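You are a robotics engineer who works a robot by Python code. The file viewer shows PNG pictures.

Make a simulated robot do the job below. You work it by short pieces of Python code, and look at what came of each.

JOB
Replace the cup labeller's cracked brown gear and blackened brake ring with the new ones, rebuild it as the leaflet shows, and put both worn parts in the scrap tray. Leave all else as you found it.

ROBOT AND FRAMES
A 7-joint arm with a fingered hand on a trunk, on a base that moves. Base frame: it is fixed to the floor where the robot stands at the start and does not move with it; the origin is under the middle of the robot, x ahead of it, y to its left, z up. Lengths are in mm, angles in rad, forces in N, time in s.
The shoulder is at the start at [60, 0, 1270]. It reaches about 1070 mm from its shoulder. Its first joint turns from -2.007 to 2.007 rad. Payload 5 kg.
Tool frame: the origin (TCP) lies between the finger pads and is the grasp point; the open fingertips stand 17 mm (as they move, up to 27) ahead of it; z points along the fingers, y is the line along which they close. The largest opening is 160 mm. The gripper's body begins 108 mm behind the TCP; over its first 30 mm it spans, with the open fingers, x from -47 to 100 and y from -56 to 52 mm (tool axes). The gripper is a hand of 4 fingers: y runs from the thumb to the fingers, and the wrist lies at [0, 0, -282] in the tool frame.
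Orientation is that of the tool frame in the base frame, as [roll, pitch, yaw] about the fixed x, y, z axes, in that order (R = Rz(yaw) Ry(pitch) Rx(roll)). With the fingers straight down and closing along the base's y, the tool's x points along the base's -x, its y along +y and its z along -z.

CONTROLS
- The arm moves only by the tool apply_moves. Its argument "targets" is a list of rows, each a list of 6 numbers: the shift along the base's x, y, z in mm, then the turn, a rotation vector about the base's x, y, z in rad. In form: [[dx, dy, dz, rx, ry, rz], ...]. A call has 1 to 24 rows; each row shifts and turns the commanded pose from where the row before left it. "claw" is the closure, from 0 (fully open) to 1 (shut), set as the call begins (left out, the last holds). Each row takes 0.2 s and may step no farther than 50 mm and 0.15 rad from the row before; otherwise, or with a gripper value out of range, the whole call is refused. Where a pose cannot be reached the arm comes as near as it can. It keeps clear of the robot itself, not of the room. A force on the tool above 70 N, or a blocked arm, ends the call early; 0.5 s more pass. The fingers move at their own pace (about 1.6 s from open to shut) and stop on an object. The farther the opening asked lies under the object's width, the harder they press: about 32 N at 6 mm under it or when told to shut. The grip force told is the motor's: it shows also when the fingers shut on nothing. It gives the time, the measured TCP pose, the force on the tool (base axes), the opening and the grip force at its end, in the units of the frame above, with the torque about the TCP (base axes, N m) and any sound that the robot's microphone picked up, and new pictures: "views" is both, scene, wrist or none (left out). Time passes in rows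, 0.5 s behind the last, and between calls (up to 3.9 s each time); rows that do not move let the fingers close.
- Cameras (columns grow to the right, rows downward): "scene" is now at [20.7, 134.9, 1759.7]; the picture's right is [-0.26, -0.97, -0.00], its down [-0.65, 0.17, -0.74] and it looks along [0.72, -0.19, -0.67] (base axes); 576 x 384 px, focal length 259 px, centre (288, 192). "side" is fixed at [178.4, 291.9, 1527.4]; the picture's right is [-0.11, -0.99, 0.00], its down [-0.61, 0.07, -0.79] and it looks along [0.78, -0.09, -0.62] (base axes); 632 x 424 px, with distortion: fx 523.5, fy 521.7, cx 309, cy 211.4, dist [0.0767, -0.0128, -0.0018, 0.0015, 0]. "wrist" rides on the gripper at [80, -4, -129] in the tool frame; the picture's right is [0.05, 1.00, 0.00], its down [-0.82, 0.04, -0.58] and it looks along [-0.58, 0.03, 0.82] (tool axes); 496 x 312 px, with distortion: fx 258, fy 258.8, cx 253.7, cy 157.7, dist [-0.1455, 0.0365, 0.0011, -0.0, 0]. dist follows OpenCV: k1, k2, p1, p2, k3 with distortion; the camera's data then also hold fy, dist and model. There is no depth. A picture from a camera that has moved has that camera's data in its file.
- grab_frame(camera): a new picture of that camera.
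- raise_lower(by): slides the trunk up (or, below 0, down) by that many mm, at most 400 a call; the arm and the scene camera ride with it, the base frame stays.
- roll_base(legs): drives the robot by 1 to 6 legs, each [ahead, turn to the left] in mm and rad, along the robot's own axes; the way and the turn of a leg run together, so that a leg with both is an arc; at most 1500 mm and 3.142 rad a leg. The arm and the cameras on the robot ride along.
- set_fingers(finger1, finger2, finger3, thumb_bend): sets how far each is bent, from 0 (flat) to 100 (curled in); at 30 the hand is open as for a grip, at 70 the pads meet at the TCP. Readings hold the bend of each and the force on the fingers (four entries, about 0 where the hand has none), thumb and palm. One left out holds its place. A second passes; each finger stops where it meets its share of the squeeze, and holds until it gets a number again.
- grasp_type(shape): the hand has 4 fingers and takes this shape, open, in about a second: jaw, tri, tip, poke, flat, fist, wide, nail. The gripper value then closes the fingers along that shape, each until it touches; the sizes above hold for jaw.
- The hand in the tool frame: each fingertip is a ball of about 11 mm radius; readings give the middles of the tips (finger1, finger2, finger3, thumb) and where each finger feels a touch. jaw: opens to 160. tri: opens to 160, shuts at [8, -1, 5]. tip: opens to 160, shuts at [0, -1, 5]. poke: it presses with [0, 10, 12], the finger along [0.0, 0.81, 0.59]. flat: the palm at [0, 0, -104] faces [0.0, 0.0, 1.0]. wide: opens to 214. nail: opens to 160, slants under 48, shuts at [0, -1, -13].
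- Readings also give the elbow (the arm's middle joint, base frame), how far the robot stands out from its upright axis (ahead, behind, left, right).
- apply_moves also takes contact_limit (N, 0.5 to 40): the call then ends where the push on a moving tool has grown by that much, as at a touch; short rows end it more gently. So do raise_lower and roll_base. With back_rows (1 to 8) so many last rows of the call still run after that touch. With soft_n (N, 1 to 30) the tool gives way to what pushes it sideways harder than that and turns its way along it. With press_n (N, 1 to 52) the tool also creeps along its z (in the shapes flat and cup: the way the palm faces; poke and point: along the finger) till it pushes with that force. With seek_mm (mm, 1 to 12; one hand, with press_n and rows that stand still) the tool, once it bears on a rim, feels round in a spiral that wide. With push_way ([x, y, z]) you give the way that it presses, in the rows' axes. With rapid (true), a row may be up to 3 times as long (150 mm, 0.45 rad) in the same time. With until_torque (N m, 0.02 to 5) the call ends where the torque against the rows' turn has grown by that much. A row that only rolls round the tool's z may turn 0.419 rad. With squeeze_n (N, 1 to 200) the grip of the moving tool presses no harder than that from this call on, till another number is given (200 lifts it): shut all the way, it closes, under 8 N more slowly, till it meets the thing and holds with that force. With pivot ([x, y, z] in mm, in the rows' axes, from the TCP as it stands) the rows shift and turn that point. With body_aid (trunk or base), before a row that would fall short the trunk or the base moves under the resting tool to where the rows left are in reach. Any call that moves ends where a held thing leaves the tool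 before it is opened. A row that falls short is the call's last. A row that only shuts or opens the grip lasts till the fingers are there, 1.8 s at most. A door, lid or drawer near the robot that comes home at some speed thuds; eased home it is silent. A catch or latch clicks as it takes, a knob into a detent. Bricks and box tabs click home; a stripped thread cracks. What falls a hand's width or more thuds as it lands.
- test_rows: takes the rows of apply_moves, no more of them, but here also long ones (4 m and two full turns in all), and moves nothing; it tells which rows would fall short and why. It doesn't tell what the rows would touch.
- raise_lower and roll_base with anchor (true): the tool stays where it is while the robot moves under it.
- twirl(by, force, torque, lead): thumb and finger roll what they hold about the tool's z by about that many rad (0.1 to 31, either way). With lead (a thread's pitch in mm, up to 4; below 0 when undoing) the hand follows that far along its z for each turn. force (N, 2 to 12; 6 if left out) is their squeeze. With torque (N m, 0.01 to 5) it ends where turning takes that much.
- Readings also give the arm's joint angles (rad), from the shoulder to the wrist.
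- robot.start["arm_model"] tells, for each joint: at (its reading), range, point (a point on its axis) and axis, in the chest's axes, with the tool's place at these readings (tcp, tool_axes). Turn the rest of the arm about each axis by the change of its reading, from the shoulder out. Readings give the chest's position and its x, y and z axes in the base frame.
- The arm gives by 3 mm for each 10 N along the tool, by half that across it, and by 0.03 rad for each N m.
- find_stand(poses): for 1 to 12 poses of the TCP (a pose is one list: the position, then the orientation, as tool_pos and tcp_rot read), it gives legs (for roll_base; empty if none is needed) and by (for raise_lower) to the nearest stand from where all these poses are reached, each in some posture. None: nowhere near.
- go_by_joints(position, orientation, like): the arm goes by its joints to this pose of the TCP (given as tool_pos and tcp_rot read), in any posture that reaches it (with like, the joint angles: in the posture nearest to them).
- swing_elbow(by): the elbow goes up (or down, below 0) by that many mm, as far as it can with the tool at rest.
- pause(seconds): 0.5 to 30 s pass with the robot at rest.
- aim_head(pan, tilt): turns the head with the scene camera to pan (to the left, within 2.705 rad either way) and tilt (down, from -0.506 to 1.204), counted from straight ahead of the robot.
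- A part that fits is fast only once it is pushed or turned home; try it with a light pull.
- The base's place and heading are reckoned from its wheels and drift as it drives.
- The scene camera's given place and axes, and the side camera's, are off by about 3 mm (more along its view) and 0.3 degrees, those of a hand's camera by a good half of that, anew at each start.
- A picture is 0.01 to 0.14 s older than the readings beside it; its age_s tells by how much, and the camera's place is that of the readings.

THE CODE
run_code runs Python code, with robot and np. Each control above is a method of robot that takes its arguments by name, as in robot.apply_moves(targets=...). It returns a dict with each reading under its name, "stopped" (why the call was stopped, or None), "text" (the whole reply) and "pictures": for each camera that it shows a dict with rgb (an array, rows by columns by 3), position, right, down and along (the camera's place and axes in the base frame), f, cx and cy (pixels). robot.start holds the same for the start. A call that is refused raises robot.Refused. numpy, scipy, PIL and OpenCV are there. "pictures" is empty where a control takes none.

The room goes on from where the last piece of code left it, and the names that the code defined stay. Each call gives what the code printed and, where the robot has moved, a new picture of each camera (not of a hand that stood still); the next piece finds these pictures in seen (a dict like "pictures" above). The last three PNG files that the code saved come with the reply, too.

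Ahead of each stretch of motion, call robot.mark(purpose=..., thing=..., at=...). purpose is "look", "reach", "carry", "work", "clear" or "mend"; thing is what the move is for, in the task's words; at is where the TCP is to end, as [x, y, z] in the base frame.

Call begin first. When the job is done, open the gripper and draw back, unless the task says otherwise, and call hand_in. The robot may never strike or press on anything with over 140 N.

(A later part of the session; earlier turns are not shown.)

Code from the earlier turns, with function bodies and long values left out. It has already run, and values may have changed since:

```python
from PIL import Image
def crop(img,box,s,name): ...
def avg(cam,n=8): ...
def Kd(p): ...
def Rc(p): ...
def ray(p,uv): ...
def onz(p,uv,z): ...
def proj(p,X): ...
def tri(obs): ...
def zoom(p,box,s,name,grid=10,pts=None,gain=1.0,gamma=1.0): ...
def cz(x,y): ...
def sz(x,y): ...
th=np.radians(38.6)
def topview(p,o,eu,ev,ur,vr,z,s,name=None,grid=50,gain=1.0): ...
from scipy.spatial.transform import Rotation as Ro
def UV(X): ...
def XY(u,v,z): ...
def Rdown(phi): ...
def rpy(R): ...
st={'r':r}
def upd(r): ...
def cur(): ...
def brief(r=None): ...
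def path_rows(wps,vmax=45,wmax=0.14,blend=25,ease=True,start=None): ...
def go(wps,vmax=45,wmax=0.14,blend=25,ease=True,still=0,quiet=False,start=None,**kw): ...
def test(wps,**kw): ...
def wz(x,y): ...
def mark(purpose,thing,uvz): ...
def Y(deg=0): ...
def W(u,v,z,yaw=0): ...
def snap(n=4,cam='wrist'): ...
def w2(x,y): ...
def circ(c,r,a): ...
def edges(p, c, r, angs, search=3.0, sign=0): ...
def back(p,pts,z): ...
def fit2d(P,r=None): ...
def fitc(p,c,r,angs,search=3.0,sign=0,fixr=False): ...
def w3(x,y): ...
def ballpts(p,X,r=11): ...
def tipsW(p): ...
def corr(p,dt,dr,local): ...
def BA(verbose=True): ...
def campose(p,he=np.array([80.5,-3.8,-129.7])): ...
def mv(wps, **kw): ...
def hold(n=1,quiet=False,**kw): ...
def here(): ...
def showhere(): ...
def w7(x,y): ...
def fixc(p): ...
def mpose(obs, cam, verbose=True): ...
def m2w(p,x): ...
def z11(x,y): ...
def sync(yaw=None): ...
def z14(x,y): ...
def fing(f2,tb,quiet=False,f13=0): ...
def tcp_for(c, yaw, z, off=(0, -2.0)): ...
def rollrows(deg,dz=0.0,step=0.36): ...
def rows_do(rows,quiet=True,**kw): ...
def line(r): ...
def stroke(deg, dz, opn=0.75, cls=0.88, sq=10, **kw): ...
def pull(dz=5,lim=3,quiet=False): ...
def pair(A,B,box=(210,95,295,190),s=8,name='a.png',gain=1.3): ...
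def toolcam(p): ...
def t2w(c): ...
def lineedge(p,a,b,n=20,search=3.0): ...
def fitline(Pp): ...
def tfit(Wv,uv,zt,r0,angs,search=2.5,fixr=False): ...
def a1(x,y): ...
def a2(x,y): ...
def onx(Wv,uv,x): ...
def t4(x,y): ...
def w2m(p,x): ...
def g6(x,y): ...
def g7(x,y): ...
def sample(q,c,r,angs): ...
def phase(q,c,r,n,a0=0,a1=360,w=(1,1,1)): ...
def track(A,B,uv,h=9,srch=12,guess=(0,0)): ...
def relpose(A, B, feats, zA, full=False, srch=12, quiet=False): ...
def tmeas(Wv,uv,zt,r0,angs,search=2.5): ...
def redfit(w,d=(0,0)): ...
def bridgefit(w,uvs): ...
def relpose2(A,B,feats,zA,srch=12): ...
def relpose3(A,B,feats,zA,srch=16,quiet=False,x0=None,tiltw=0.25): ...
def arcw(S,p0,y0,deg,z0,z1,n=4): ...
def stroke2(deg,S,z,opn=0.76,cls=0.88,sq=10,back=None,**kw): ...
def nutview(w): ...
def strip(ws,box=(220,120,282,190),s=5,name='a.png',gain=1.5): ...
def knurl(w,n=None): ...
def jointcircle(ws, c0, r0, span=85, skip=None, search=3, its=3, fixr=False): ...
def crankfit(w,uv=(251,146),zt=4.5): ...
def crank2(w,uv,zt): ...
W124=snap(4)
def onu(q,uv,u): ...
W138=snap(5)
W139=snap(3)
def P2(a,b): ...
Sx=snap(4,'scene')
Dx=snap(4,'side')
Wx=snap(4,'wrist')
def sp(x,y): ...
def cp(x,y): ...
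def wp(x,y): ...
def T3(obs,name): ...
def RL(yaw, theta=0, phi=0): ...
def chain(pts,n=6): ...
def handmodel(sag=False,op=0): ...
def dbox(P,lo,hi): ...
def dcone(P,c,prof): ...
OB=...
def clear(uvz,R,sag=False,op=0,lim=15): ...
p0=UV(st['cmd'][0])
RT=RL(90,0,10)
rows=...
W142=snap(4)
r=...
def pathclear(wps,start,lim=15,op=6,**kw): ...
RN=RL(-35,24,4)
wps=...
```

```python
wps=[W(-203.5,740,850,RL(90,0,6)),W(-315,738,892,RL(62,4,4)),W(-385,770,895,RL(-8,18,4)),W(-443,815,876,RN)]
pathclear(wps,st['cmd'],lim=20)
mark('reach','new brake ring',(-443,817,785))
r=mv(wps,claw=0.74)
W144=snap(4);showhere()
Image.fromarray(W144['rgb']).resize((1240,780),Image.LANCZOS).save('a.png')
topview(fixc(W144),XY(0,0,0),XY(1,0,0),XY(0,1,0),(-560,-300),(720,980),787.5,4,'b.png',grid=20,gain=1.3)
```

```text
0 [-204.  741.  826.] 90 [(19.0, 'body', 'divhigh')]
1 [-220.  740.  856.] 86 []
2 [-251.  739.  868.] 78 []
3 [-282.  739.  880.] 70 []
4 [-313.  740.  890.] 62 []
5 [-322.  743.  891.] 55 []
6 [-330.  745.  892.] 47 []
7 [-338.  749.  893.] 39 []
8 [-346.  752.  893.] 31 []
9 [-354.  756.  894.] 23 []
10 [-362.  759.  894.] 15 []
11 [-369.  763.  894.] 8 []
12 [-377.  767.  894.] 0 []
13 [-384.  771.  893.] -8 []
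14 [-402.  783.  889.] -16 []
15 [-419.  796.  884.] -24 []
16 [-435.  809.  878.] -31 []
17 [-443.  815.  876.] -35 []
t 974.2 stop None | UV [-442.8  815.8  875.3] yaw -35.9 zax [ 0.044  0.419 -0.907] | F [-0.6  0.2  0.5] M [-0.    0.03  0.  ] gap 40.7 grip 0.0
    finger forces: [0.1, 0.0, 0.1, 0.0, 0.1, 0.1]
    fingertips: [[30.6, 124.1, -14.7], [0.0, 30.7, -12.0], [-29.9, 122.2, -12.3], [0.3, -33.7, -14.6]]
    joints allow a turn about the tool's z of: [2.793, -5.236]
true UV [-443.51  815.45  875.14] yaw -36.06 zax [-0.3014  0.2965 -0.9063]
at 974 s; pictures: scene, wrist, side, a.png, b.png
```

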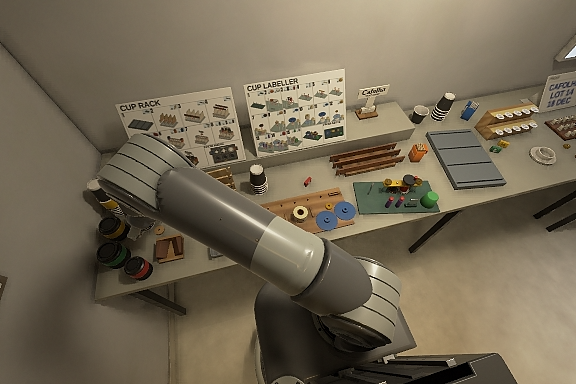

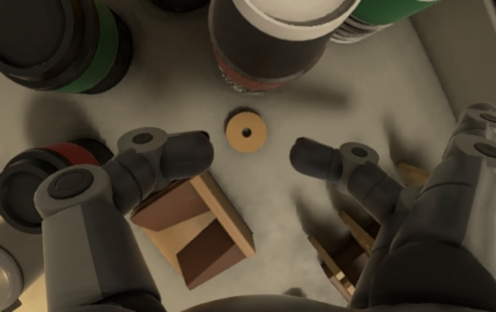

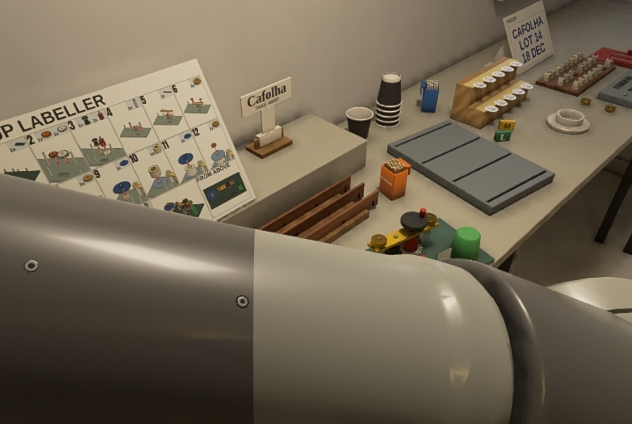

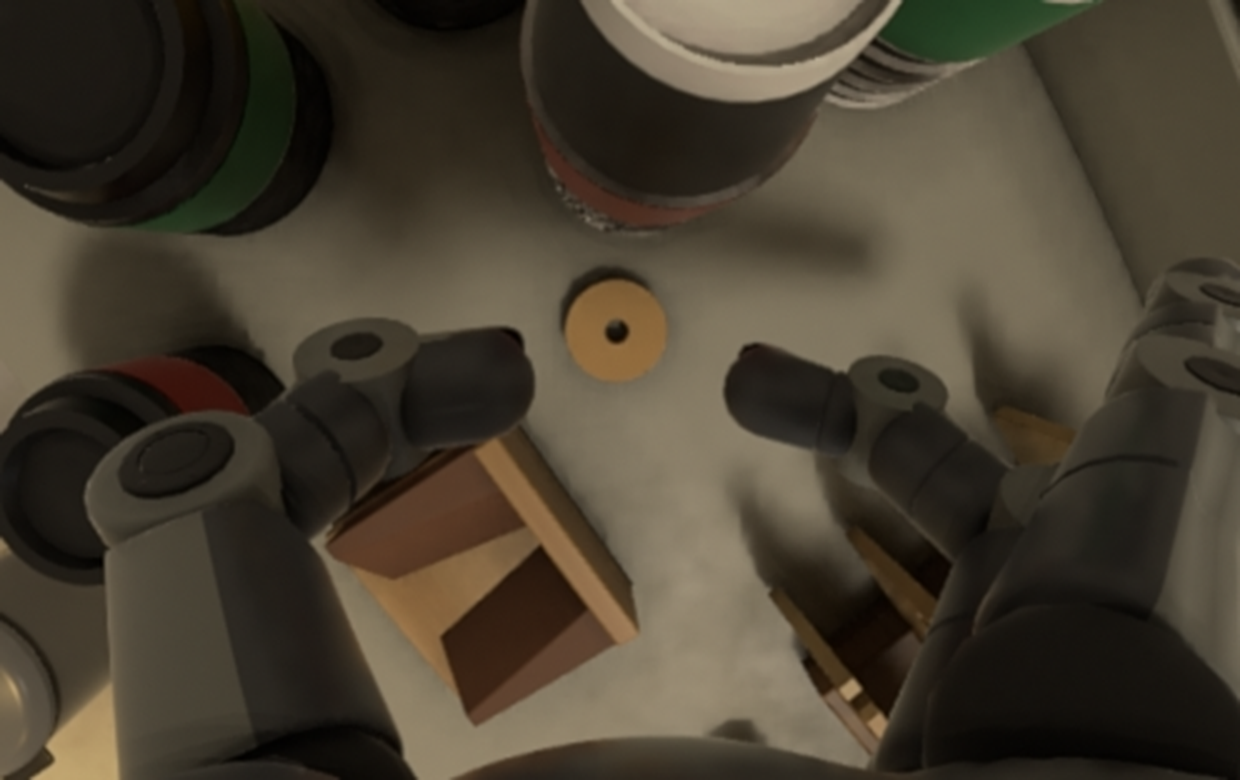

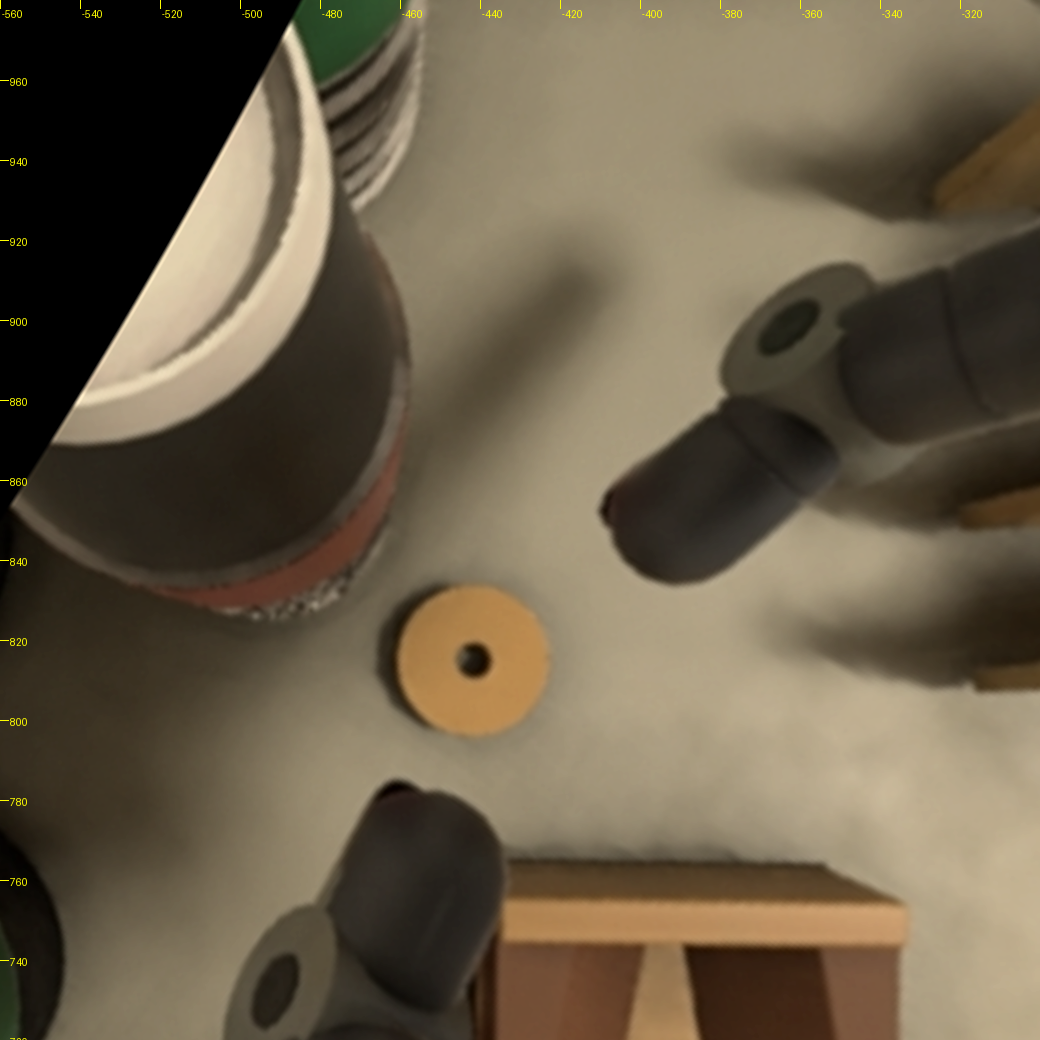

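```python
w=fixc(W144);print(UV(np.array(w['position'])).round(1))
c,r_,res,e=fitc(w,UV(onz(w,(246.4,132.2),787.5)),19,np.arange(0,360,10.),2.5);print('ring',c,r_,res)
zoom(W144,(195,0,375,100),7,'a.png',gain=1.5)
def circfit(P):
    A=np.c_[2*P[:,0],2*P[:,1],np.ones(len(P))];s=np.linalg.lstsq(A,(P[:,:2]**2).sum(1),rcond=None)[0];return s[:2].round(1),round(float(np.sqrt(s[2]+s[0]**2+s[1]**2)),1)
top=np.array([(612,0),(640,32),(700,60),(770,67),(830,50),(870,22),(890,0)])/2.5
for z in (920,930,940,950,960):
    print(z,circfit(np.array([UV(onz(w,u,z)) for u in top])),'scene ray',UV(onz(Sx,sp(316,306),z))[:2].round(0))
base=np.array([(549,175),(562,203),(600,229),(640,236),(668,231)])/2.5
print('base',circfit(np.array([UV(onz(w,u,781)) for u in base])))
print('crate bottom BR',UV(onz(w,(632/2.5,584/2.5),779.5)).round(0))
for z in (810,815,819,823): print(z,[UV(onz(w,np.array(u)/2.5,z))[:2].round(0) for u in ((638,632),(474,452),(497,438),(328,548),(474,724))])
for u in ((770,592),(848,535),(993,412)): print('div foot',UV(onz(w,np.array(u)/2.5,783)).round(0))
```

```text
[-467.1  814.4 1025.8]
ring [-441.96295761  814.94649242  787.5       ] 18.788356576929118 0.10260731180480853
920 (array([-504.4,  872.1]), 29.6) scene ray [-512.  876.]
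930 (array([-500.9,  866.7]), 26.8) scene ray [-507.  868.]
940 (array([-497.4,  861.2]), 24.0) scene ray [-501.  861.]
950 (array([-493.8,  855.8]), 21.2) scene ray [-495.  854.]
960 (array([-490.3,  850.3]), 18.4) scene ray [-490.  846.]
base (array([-494.4,  858.7]), 33.7)
crate bottom BR [-349.  762.  780.]
810 [array([-346.,  760.]), array([-437.,  752.]), array([-436.,  761.]), array([-438.,  687.]), array([-349.,  685.])]
815 [array([-349.,  761.]), array([-438.,  753.]), array([-437.,  762.]), array([-439.,  690.]), array([-352.,  688.])]
819 [array([-351.,  762.]), array([-438.,  754.]), array([-438.,  763.]), array([-439.,  692.]), array([-354.,  691.])]
823 [array([-353.,  763.]), array([-439.,  755.]), array([-438.,  764.]), array([-440.,  695.]), array([-356.,  693.])]
div foot [-313.  808.  783.]
div foot [-315.  849.  783.]
div foot [-324.  930.  783.]
at 974 s; pictures: a.png
```

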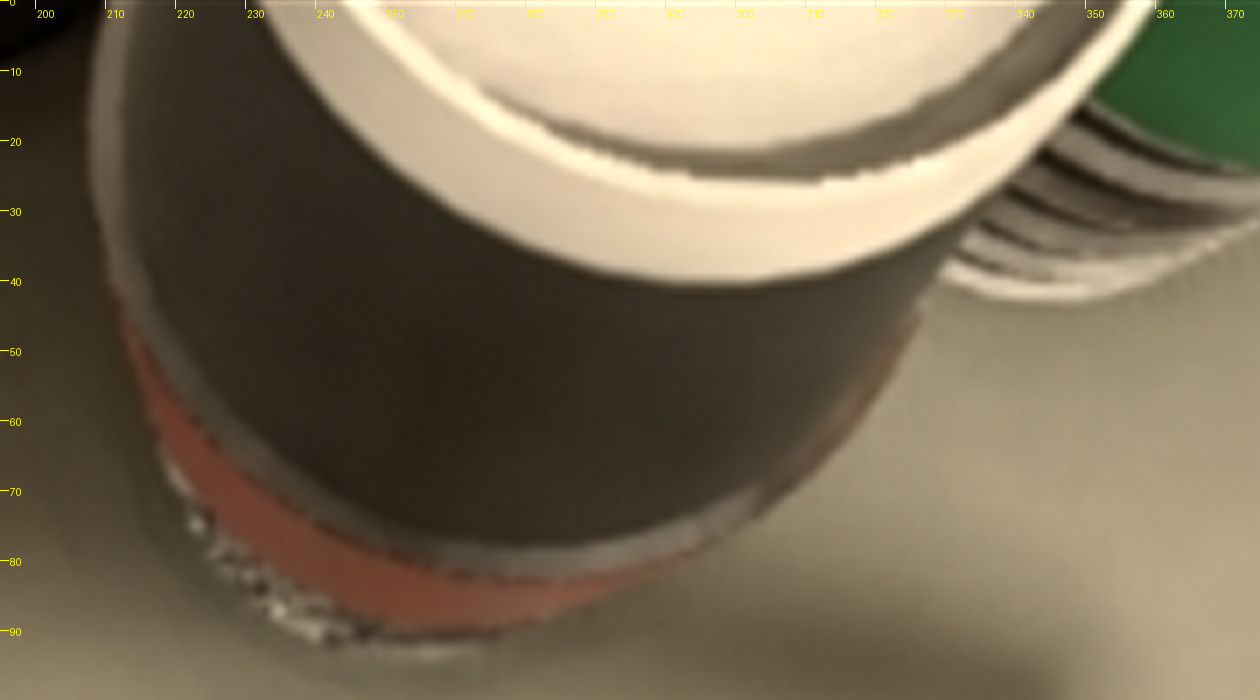

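```python
OB['red']=lambda P:dcone(P,(-495,858.5),[(779,35),(875,35),(946,23)])
OB['crate']=lambda P:dbox(P,(-440,665,779),(-348,764,818))
OB['divlow']=lambda P:np.min([dbox(P,(a,b-3,779),(-118,b+9,860)) for a,b in ((-315,808),(-317,849),(-321,890),(-326,930))],0)
NR=np.array([-442.0,815.0])
for yaw in (-40,-35,-30,-25):
    for t_ in (16,18,20,22,24):
        print(yaw,t_,[c for c in clear((NR[0]+1.5,NR[1]+0.5,785),RL(yaw,t_,3),False,7,lim=14) if c[2]!='bench' or c[1]=='f3'])
```

```text
-40 16 [(-11.2, 'cam', 'red'), (4.0, 'f3', 'divlow'), (6.2, 'f3', 'bench')]
-40 18 [(-5.9, 'cam', 'red'), (3.9, 'f3', 'divlow'), (5.0, 'f3', 'bench')]
-40 20 [(-0.4, 'cam', 'red'), (3.7, 'f3', 'divlow'), (3.9, 'f3', 'bench')]
-40 22 [(2.7, 'f3', 'bench'), (3.6, 'f3', 'divlow'), (5.2, 'cam', 'red')]
-40 24 [(1.6, 'f3', 'bench'), (3.6, 'f3', 'divlow'), (10.9, 'cam', 'red')]
-35 16 [(-8.3, 'cam', 'red'), (6.2, 'f3', 'bench'), (10.8, 'f3', 'divlow'), (12.6, 'th', 'crate')]
-35 18 [(-3.4, 'cam', 'red'), (5.0, 'f3', 'bench'), (10.7, 'f3', 'divlow'), (12.0, 'th', 'crate')]
-35 20 [(1.7, 'cam', 'red'), (3.9, 'f3', 'bench'), (10.5, 'f3', 'divlow'), (11.5, 'th', 'crate')]
-35 22 [(2.7, 'f3', 'bench'), (7.1, 'cam', 'red'), (10.4, 'f3', 'divlow'), (10.9, 'th', 'crate')]
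-35 24 [(1.6, 'f3', 'bench'), (10.4, 'f3', 'divlow'), (10.4, 'th', 'crate'), (12.5, 'cam', 'red')]
-30 16 [(-5.0, 'cam', 'red'), (6.2, 'f3', 'bench'), (8.5, 'th', 'crate')]
-30 18 [(-0.5, 'cam', 'red'), (5.0, 'f3', 'bench'), (7.9, 'th', 'crate')]
-30 20 [(3.9, 'f3', 'bench'), (4.2, 'cam', 'red'), (7.3, 'th', 'crate')]
-30 22 [(2.7, 'f3', 'bench'), (6.5, 'th', 'crate'), (9.2, 'cam', 'red')]
-30 24 [(1.6, 'f3', 'bench'), (5.3, 'th', 'crate')]
-25 16 [(-1.2, 'cam', 'red'), (4.1, 'th', 'crate'), (6.2, 'f3', 'bench')]
-25 18 [(2.6, 'cam', 'red'), (3.3, 'th', 'crate'), (5.0, 'f3', 'bench')]
-25 20 [(1.9, 'th', 'crate'), (3.9, 'f3', 'bench'), (6.9, 'cam', 'red')]
-25 22 [(0.6, 'th', 'crate'), (2.7, 'f3', 'bench'), (11.5, 'cam', 'red')]
-25 24 [(-0.8, 'th', 'crate'), (1.6, 'f3', 'bench')]
at 974 s; pictures: none, as the robot has not moved
```

```python
RN=RL(-31.5,22,3.5)
tgtT=np.array([-2.0,-1.8,-2.5])   # ring's top centre in the tool frame
pN=np.array([NR[0],NR[1],787.5])-UV(RN@tgtT);print(pN, clear(pN,RN,False,7))
r=mv([W(pN[0]+1.5,pN[1]-1,850,RN),W(pN[0]+0.5,pN[1],800,RN)],vmax=20)
W145=snap(6);showhere()
w=fixc(W145)
for z in (785.5,787.5,789.5):
    c,r_,res,e=fitc(w,np.array([NR[0],NR[1],z]),19,np.arange(0,360,6.),3);print('ring',c.round(2),round(r_,2),round(res,2))
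    c,r_,res,e=fitc(fixc(W144),np.array([NR[0],NR[1],z]),19,np.arange(0,360,6.),3);print('   far',c.round(2),round(r_,2),round(res,2))
Image.fromarray(W145['rgb']).resize((1240,780),Image.LANCZOS).save('a.png')
zoom(W145,(190,90,320,190),9,'b.png',gain=1.4)
```

```text
[-443.39083724  818.07177973  786.04406695] [(4.9, 'f3', 'bench'), (5.4, 'th', 'bench'), (5.8, 'cam', 'red'), (8.6, 'f2', 'bench'), (11.4, 'th', 'crate')]
t 975.5 stop None | UV [-442.6  818.2  798.7] yaw -32.4 zax [ 0.013  0.387 -0.922] | F [-0.3 -0.  -0.7] M [ 0.02 -0.02 -0.03] gap 40.7 grip 0.1
    finger forces: [0.1, 0.0, 0.0, 0.0, 0.1, 0.1]
    fingertips: [[30.6, 124.1, -14.7], [0.0, 30.7, -12.0], [-29.9, 122.2, -12.3], [0.3, -33.7, -14.6]]
    joints allow a turn about the tool's z of: [2.793, -5.061]
true UV [-442.39  818.87  798.2 ] yaw -32.25 zax [-0.2931  0.2501 -0.9228]
ring [-440.84  814.65  785.5 ] 18.75 0.18
   far [-441.76  814.95  785.5 ] 18.95 0.1
ring [-441.2   814.72  787.5 ] 18.52 0.19
   far [-441.97  814.94  787.5 ] 18.79 0.1
ring [-441.56  814.8   789.5 ] 18.29 0.18
   far [-442.18  814.95  789.5 ] 18.64 0.1
at 976 s; pictures: scene, wrist, side, a.png, b.png
```

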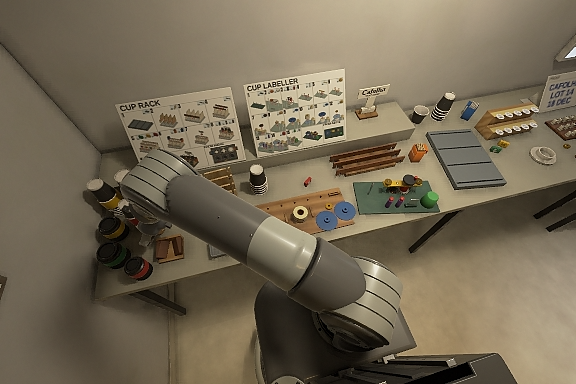

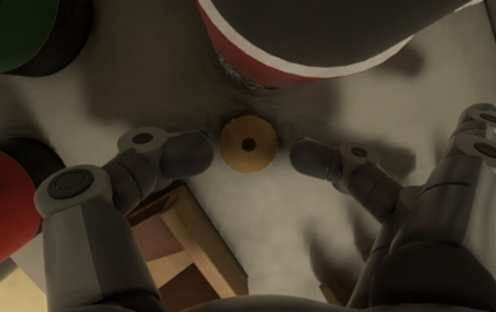

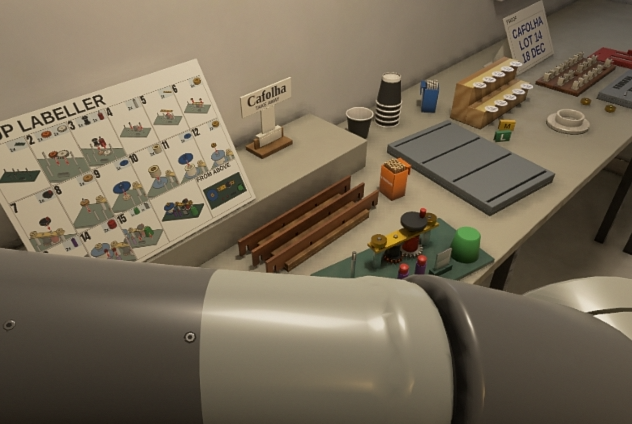

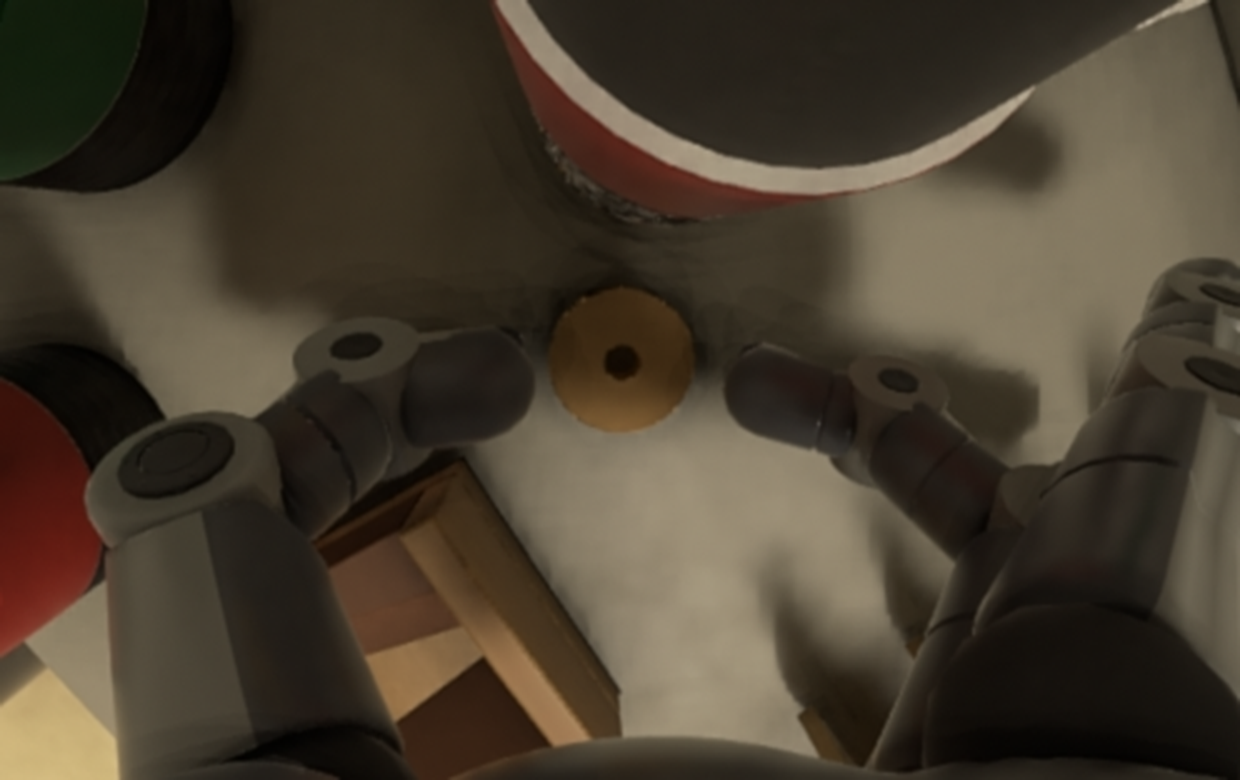

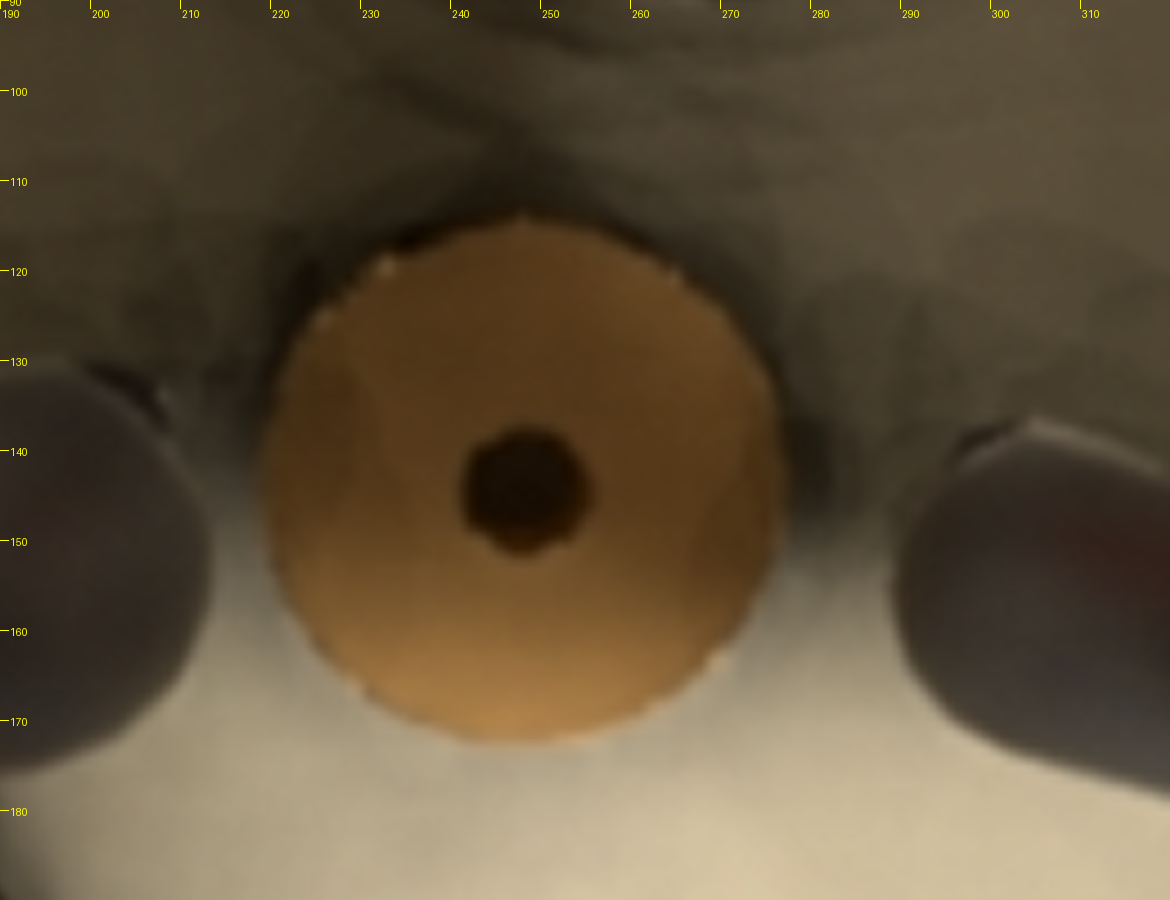

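```python
for Wv,z in ((W139,800),(W138,800)):
    q=fixc(Wv);c0=UV(onz(q,(252,142) if Wv is W139 else (251,124),z))
    for an in (np.r_[np.arange(0,360,6.)],):
        c,r_,res,e=fitc(q,c0,19,an,2.5);print('worn',c.round(2),round(r_,2),round(res,2),'TCP',UV(campose(Wv)[0]).round(1))
a=zoom(W144,(235,215,335,275),7,None,gain=1.5);b=zoom(W145,(235,255,335,312),7,None,gain=1.5)
im=Image.new('RGB',(1400,420));im.paste(a,(0,0));im.paste(b,(700,0));im.save('a.png')
pair(W139,W145,(205,100,295,185),8,'b.png',gain=2)
```

```text
worn [439.49 762.26 800.  ] 18.71 0.19 TCP [439.8 764.8 794.2]
worn [439.83 763.91 800.  ] 18.67 0.25 TCP [438.4 765.4 820.5]
at 976 s; pictures: a.png, b.png
```

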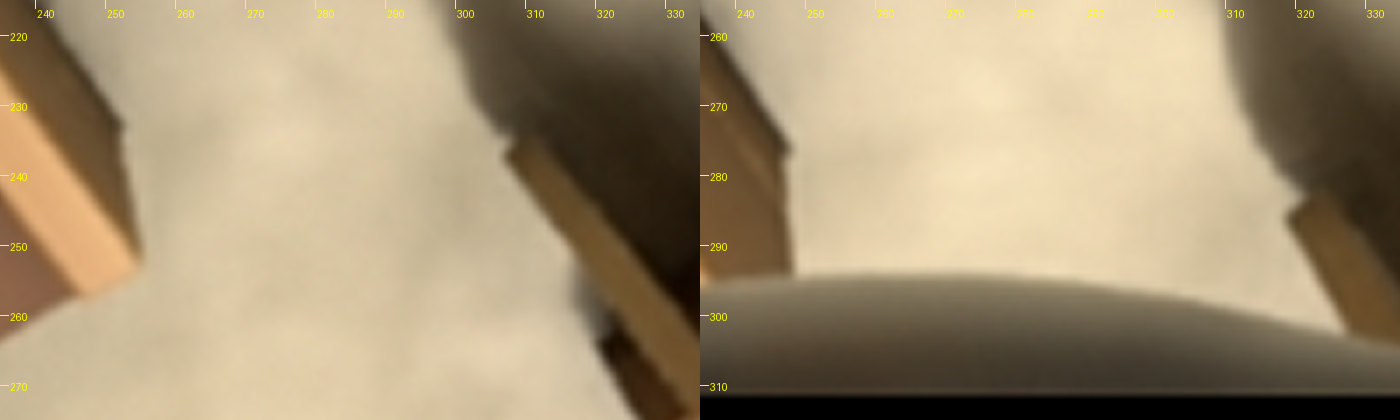

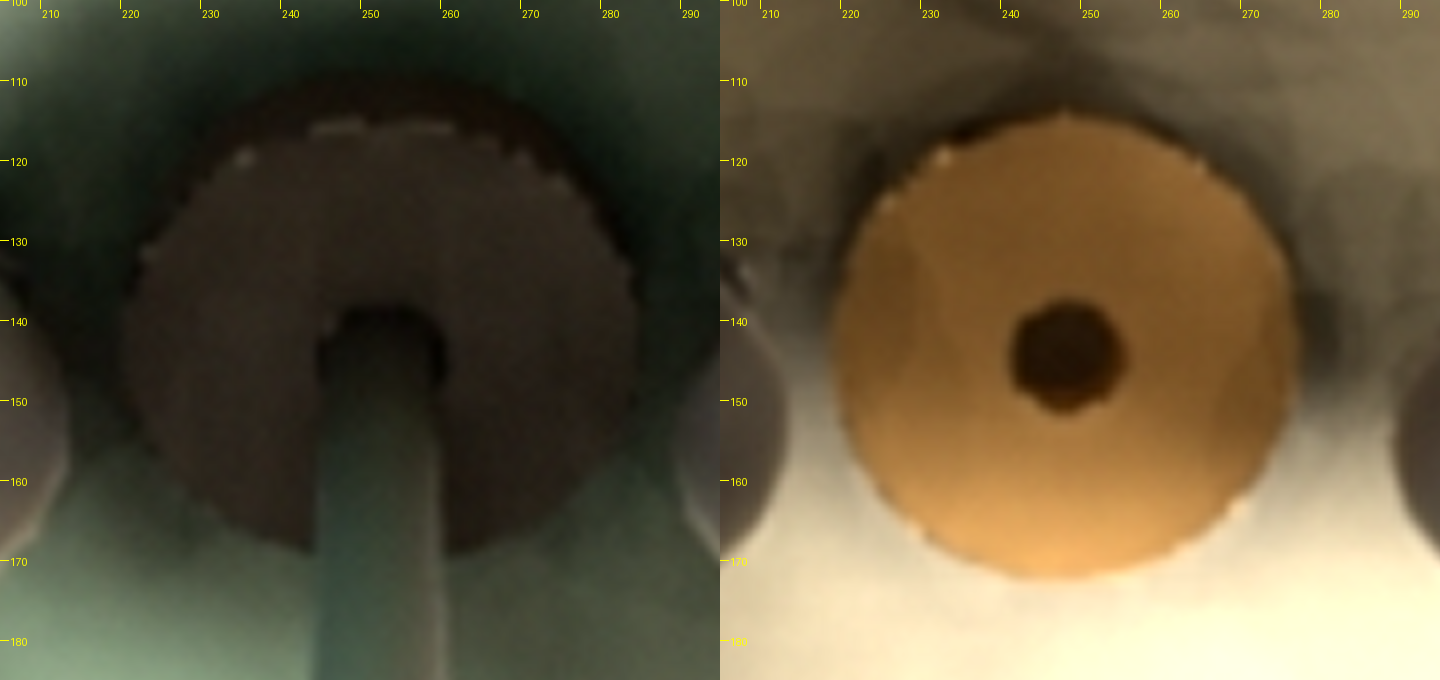

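```python
r=mv([W(-442.9,817.0,784.0,RN)],vmax=4.5,contact_limit=4)
W146=snap(4);showhere()
w=fixc(W146)
c,r_,res,e=fitc(w,np.array([-441,814.7,786]),18.7,np.arange(0,360,6.),3);p_,R_=campose(W146)
print('ring',c.round(2),round(r_,2),'in tool',(R_.T@(XY(*c)-p_)).round(2))
pair(W139,W146,(195,100,305,185),6.5,'b.png',gain=2)
```

```text
t 977.0 stop None | UV [-442.4  816.1  782.4] yaw -32.4 zax [ 0.013  0.387 -0.922] | F [-0.4 -0.5  0.2] M [-0.02  0.02  0.01] gap 41.0 grip 0.0
    finger forces: [0.0, 0.0, 0.1, 0.0, 0.6, 0.1]
    fingertips: [[30.6, 124.1, -14.7], [0.0, 30.7, -12.0], [-29.9, 122.2, -12.3], [0.3, -33.7, -14.6]]
    touch: [-, -, -, [-8.4, -25.9, -1.4]]
    joints allow a turn about the tool's z of: [2.793, -5.061]
true UV [-443.    816.49  781.56] yaw -32.31 zax [-0.2944  0.2485 -0.9228]
ring [-441.87  813.84  786.  ] 18.92 in tool [-0.46 -1.39 -5.09]
at 977 s; pictures: scene, wrist, side, b.png
```

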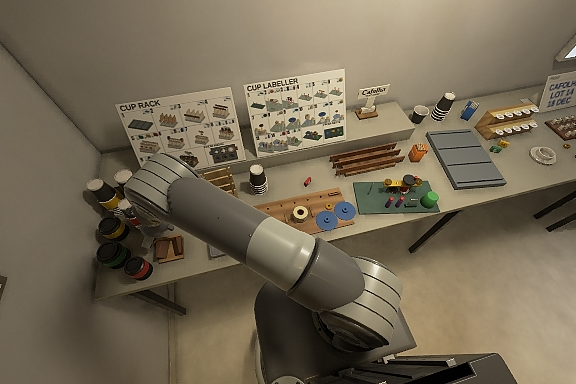

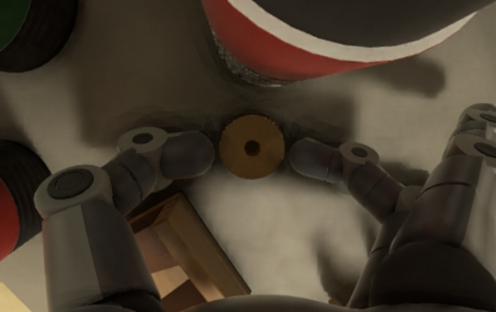

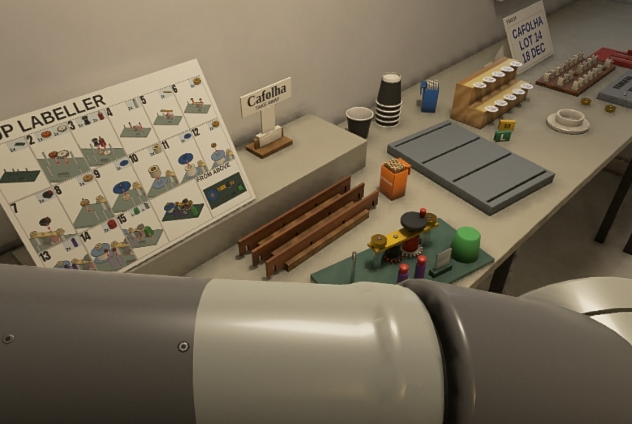

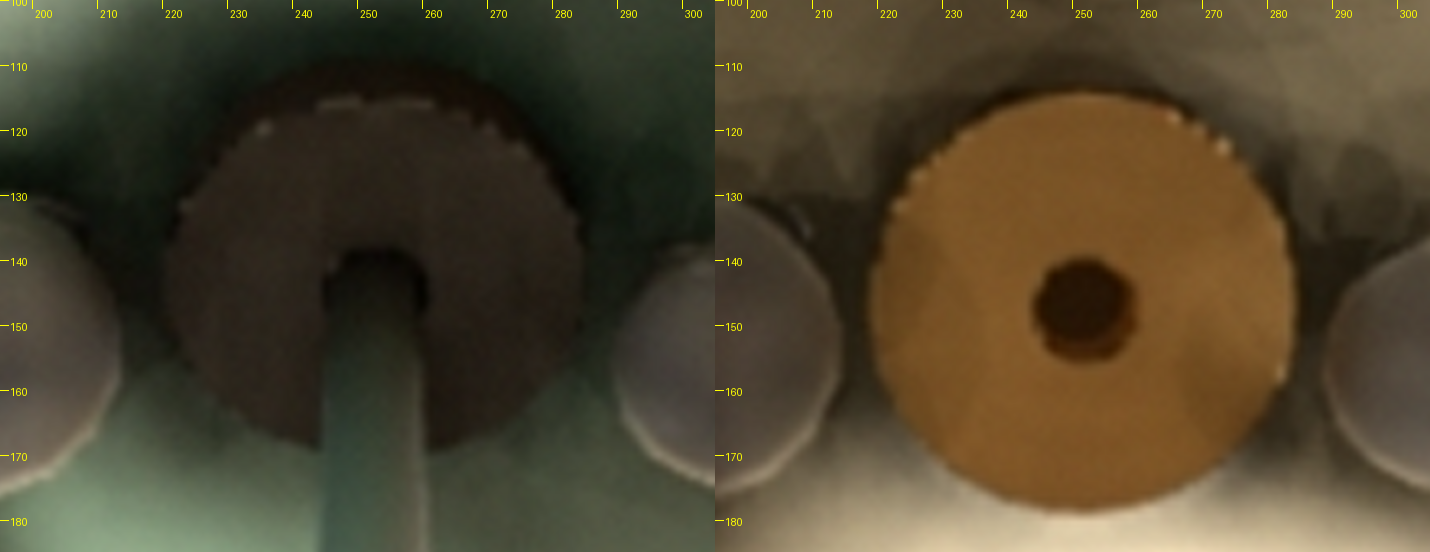

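```python
r=hold(3,claw=0.87,squeeze_n=10)
W147=snap(4);showhere()
pair(W146,W147,(195,100,305,185),6.5,'b.png',gain=2)
```

```text
t 978.5 stop None | UV [-442.   817.4  784.1] yaw -32.3 zax [ 0.018  0.386 -0.922] | F [1.3 1.1 3.5] M [ 0.16 -0.2   0.01] gap 27.7 grip 8.5
    mean force: [0.41, -0.34, 1.88]
    finger forces: [0.1, 6.3, 2.1, 0.0, 6.4, 0.1]
    fingertips: [[29.5, 112.5, -5.2], [0.3, 22.7, -11.6], [-30.0, 118.2, -9.0], [0.4, -29.0, -14.3]]
    touch: [-, [-1.0, 16.8, -3.3], [-33.4, 117.0, -0.5], [-3.2, -19.4, -4.5]]
    joints allow a turn about the tool's z of: [2.793, -5.061]
true UV [-442.34  816.81  783.73] yaw -32.36 zax [-0.2914  0.2542 -0.9222]
at 979 s; pictures: scene, wrist, side, b.png
```

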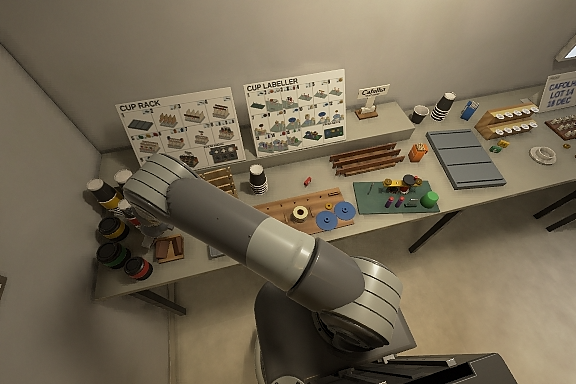

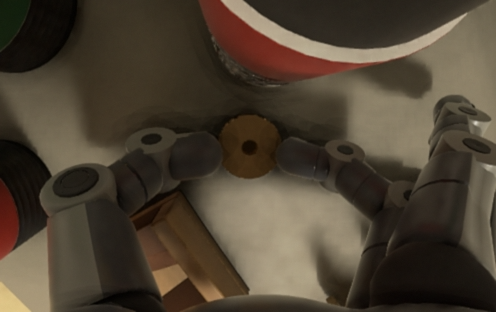

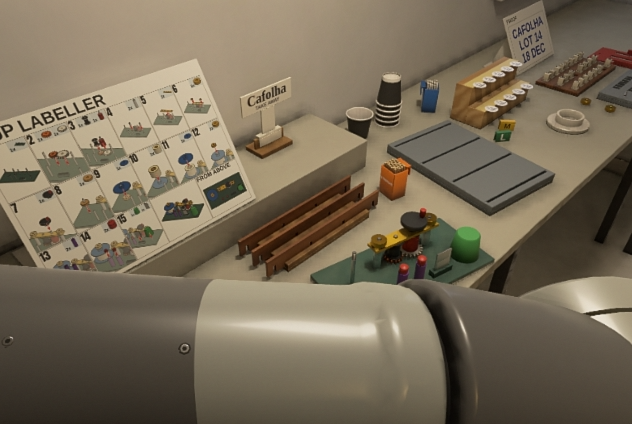

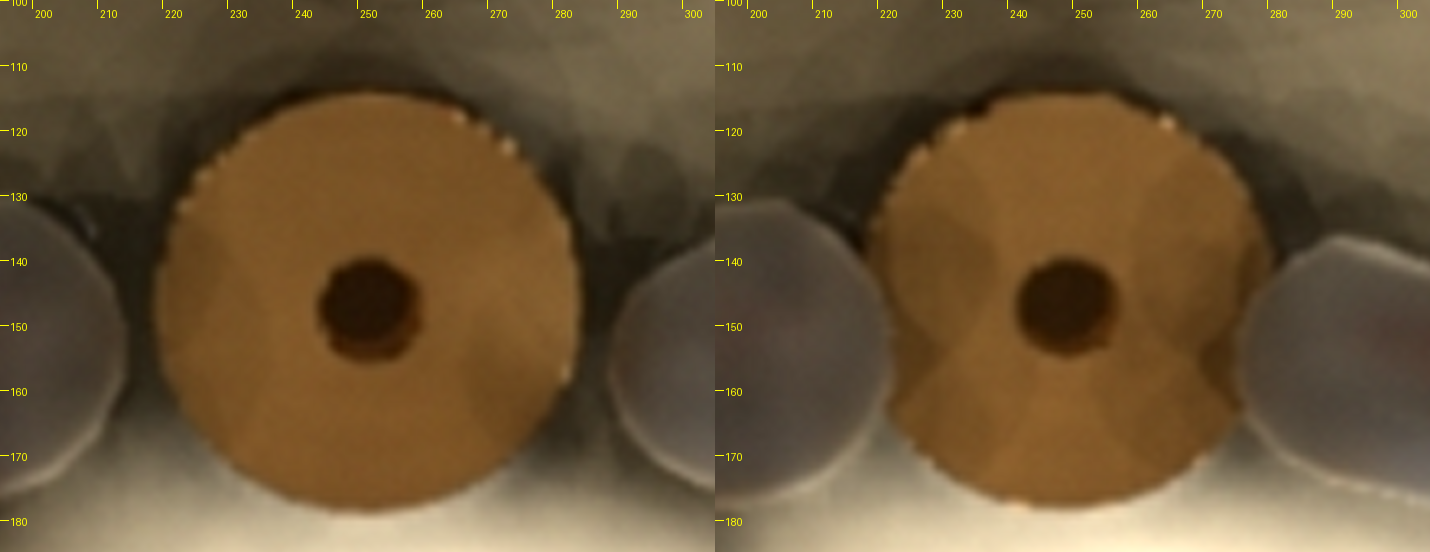

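```python
mark('carry','new brake ring',(437.4,766.2,797))
r=mv([W(-442.9,817.0,794,RN)],vmax=4,ease=False,quiet=True)
r=mv([W(-442.4,816.6,826,RN)],vmax=11,ease=False)
W148=snap(6);showhere()
pair(W147,W148,(195,100,305,185),6.5,'b.png',gain=1.7)
```

```text
t 980.6 stop None | UV [-441.8  816.5  824.4] yaw -32.3 zax [ 0.013  0.386 -0.923] | F [-0.2 -0.1  0.8] M [-0.    0.03 -0.02] gap 26.5 grip 4.3
    finger forces: [0.1, 3.9, 0.0, 0.0, 3.9, 0.0]
    fingertips: [[29.7, 101.4, 1.7], [-0.4, 22.9, -10.6], [-29.7, 105.4, -0.3], [-0.3, -29.2, -13.9]]
    touch: [-, [-1.0, 16.9, -2.9], -, [-1.7, -20.4, -2.1]]
    joints allow a turn about the tool's z of: [2.793, -5.061]
true UV [-442.26  815.3   823.47] yaw -32.37 zax [-0.2937  0.2504 -0.9225]
at 981 s; pictures: scene, wrist, side, b.png
```

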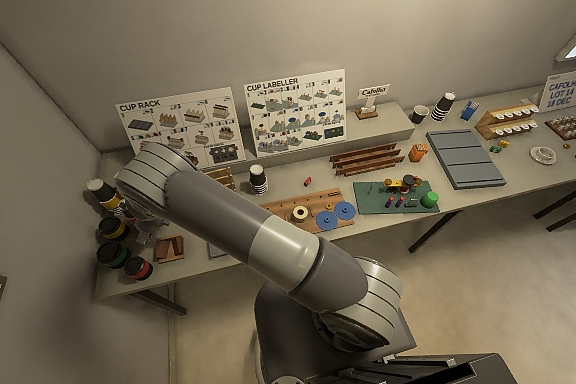

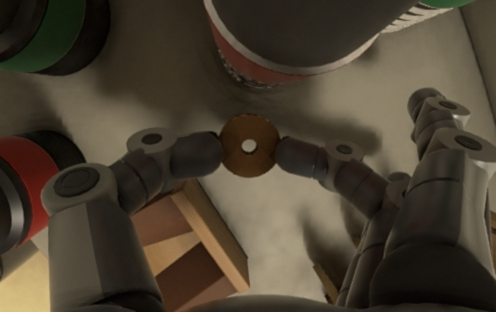

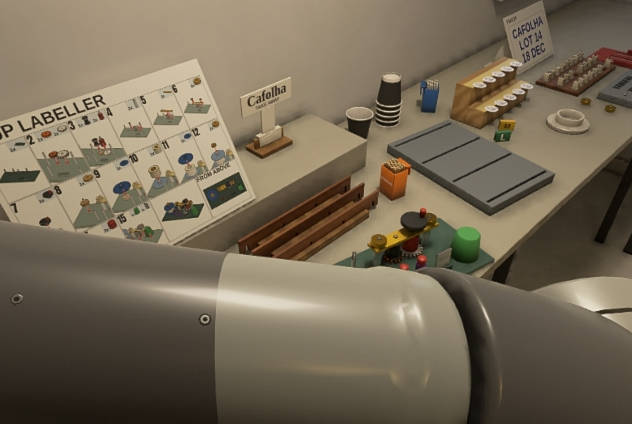

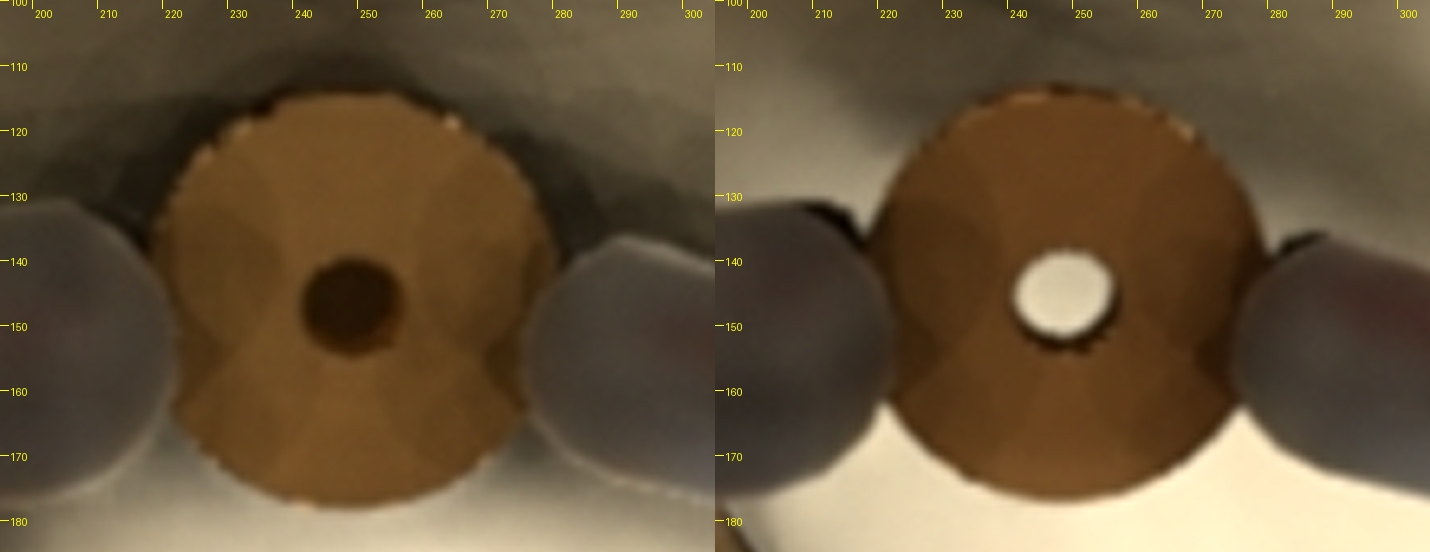

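```python
wx=fixc(Wx)
T3([(wx,(221/2,157/2)),(Dx,(807/2,537/2))],'post1 top')
T3([(wx,(127/2,208/2)),(Dx,(843/2,519/2))],'post2 top')
T3([(wx,(500/2,290/2)),(Dx,(708/2,503/2))],'stud top')
Dy=snap(4,'side');Sy=snap(4,'scene')
topview(Sy,XY(0,0,0),XY(1,0,0),XY(0,1,0),(280,680),(620,940),850,3,'a.png',grid=20,gain=1.3)
print([k for k in ('W112','W113','W121','W122','W123','W124','W138') ],[UV(globals()[k]['tcp'][0]).round(0) for k in ('W112','W113','W121','W122','W123','W124','W138')])
topview(fixc(W124),XY(0,0,0),XY(1,0,0),XY(0,1,0),(380,620),(640,880),850,4,'b.png',grid=20,gain=1.3)
Image.fromarray(W138['rgb']).resize((992,624),Image.LANCZOS).save('c.png')
```

```text
post1 top [491.  689.2 855.8] [array([-1.75,  0.67]), array([-0.48,  0.36])]
post2 top [533.9 680.4 854.4] [array([-2.47,  1.9 ]), array([-0.61,  0.88])]
stud top [434.8 759.5 888.7] [array([1.  , 0.87]), array([0.33, 0.2 ])]
['W112', 'W113', 'W121', 'W122', 'W123', 'W124', 'W138'] [array([593., 745., 874.]), array([439., 763., 876.]), array([439., 765., 868.]), array([437., 767., 854.]), array([438., 766., 865.]), array([437., 765., 882.]), array([438., 766., 822.])]
at 981 s; pictures: a.png, b.png, c.png
```

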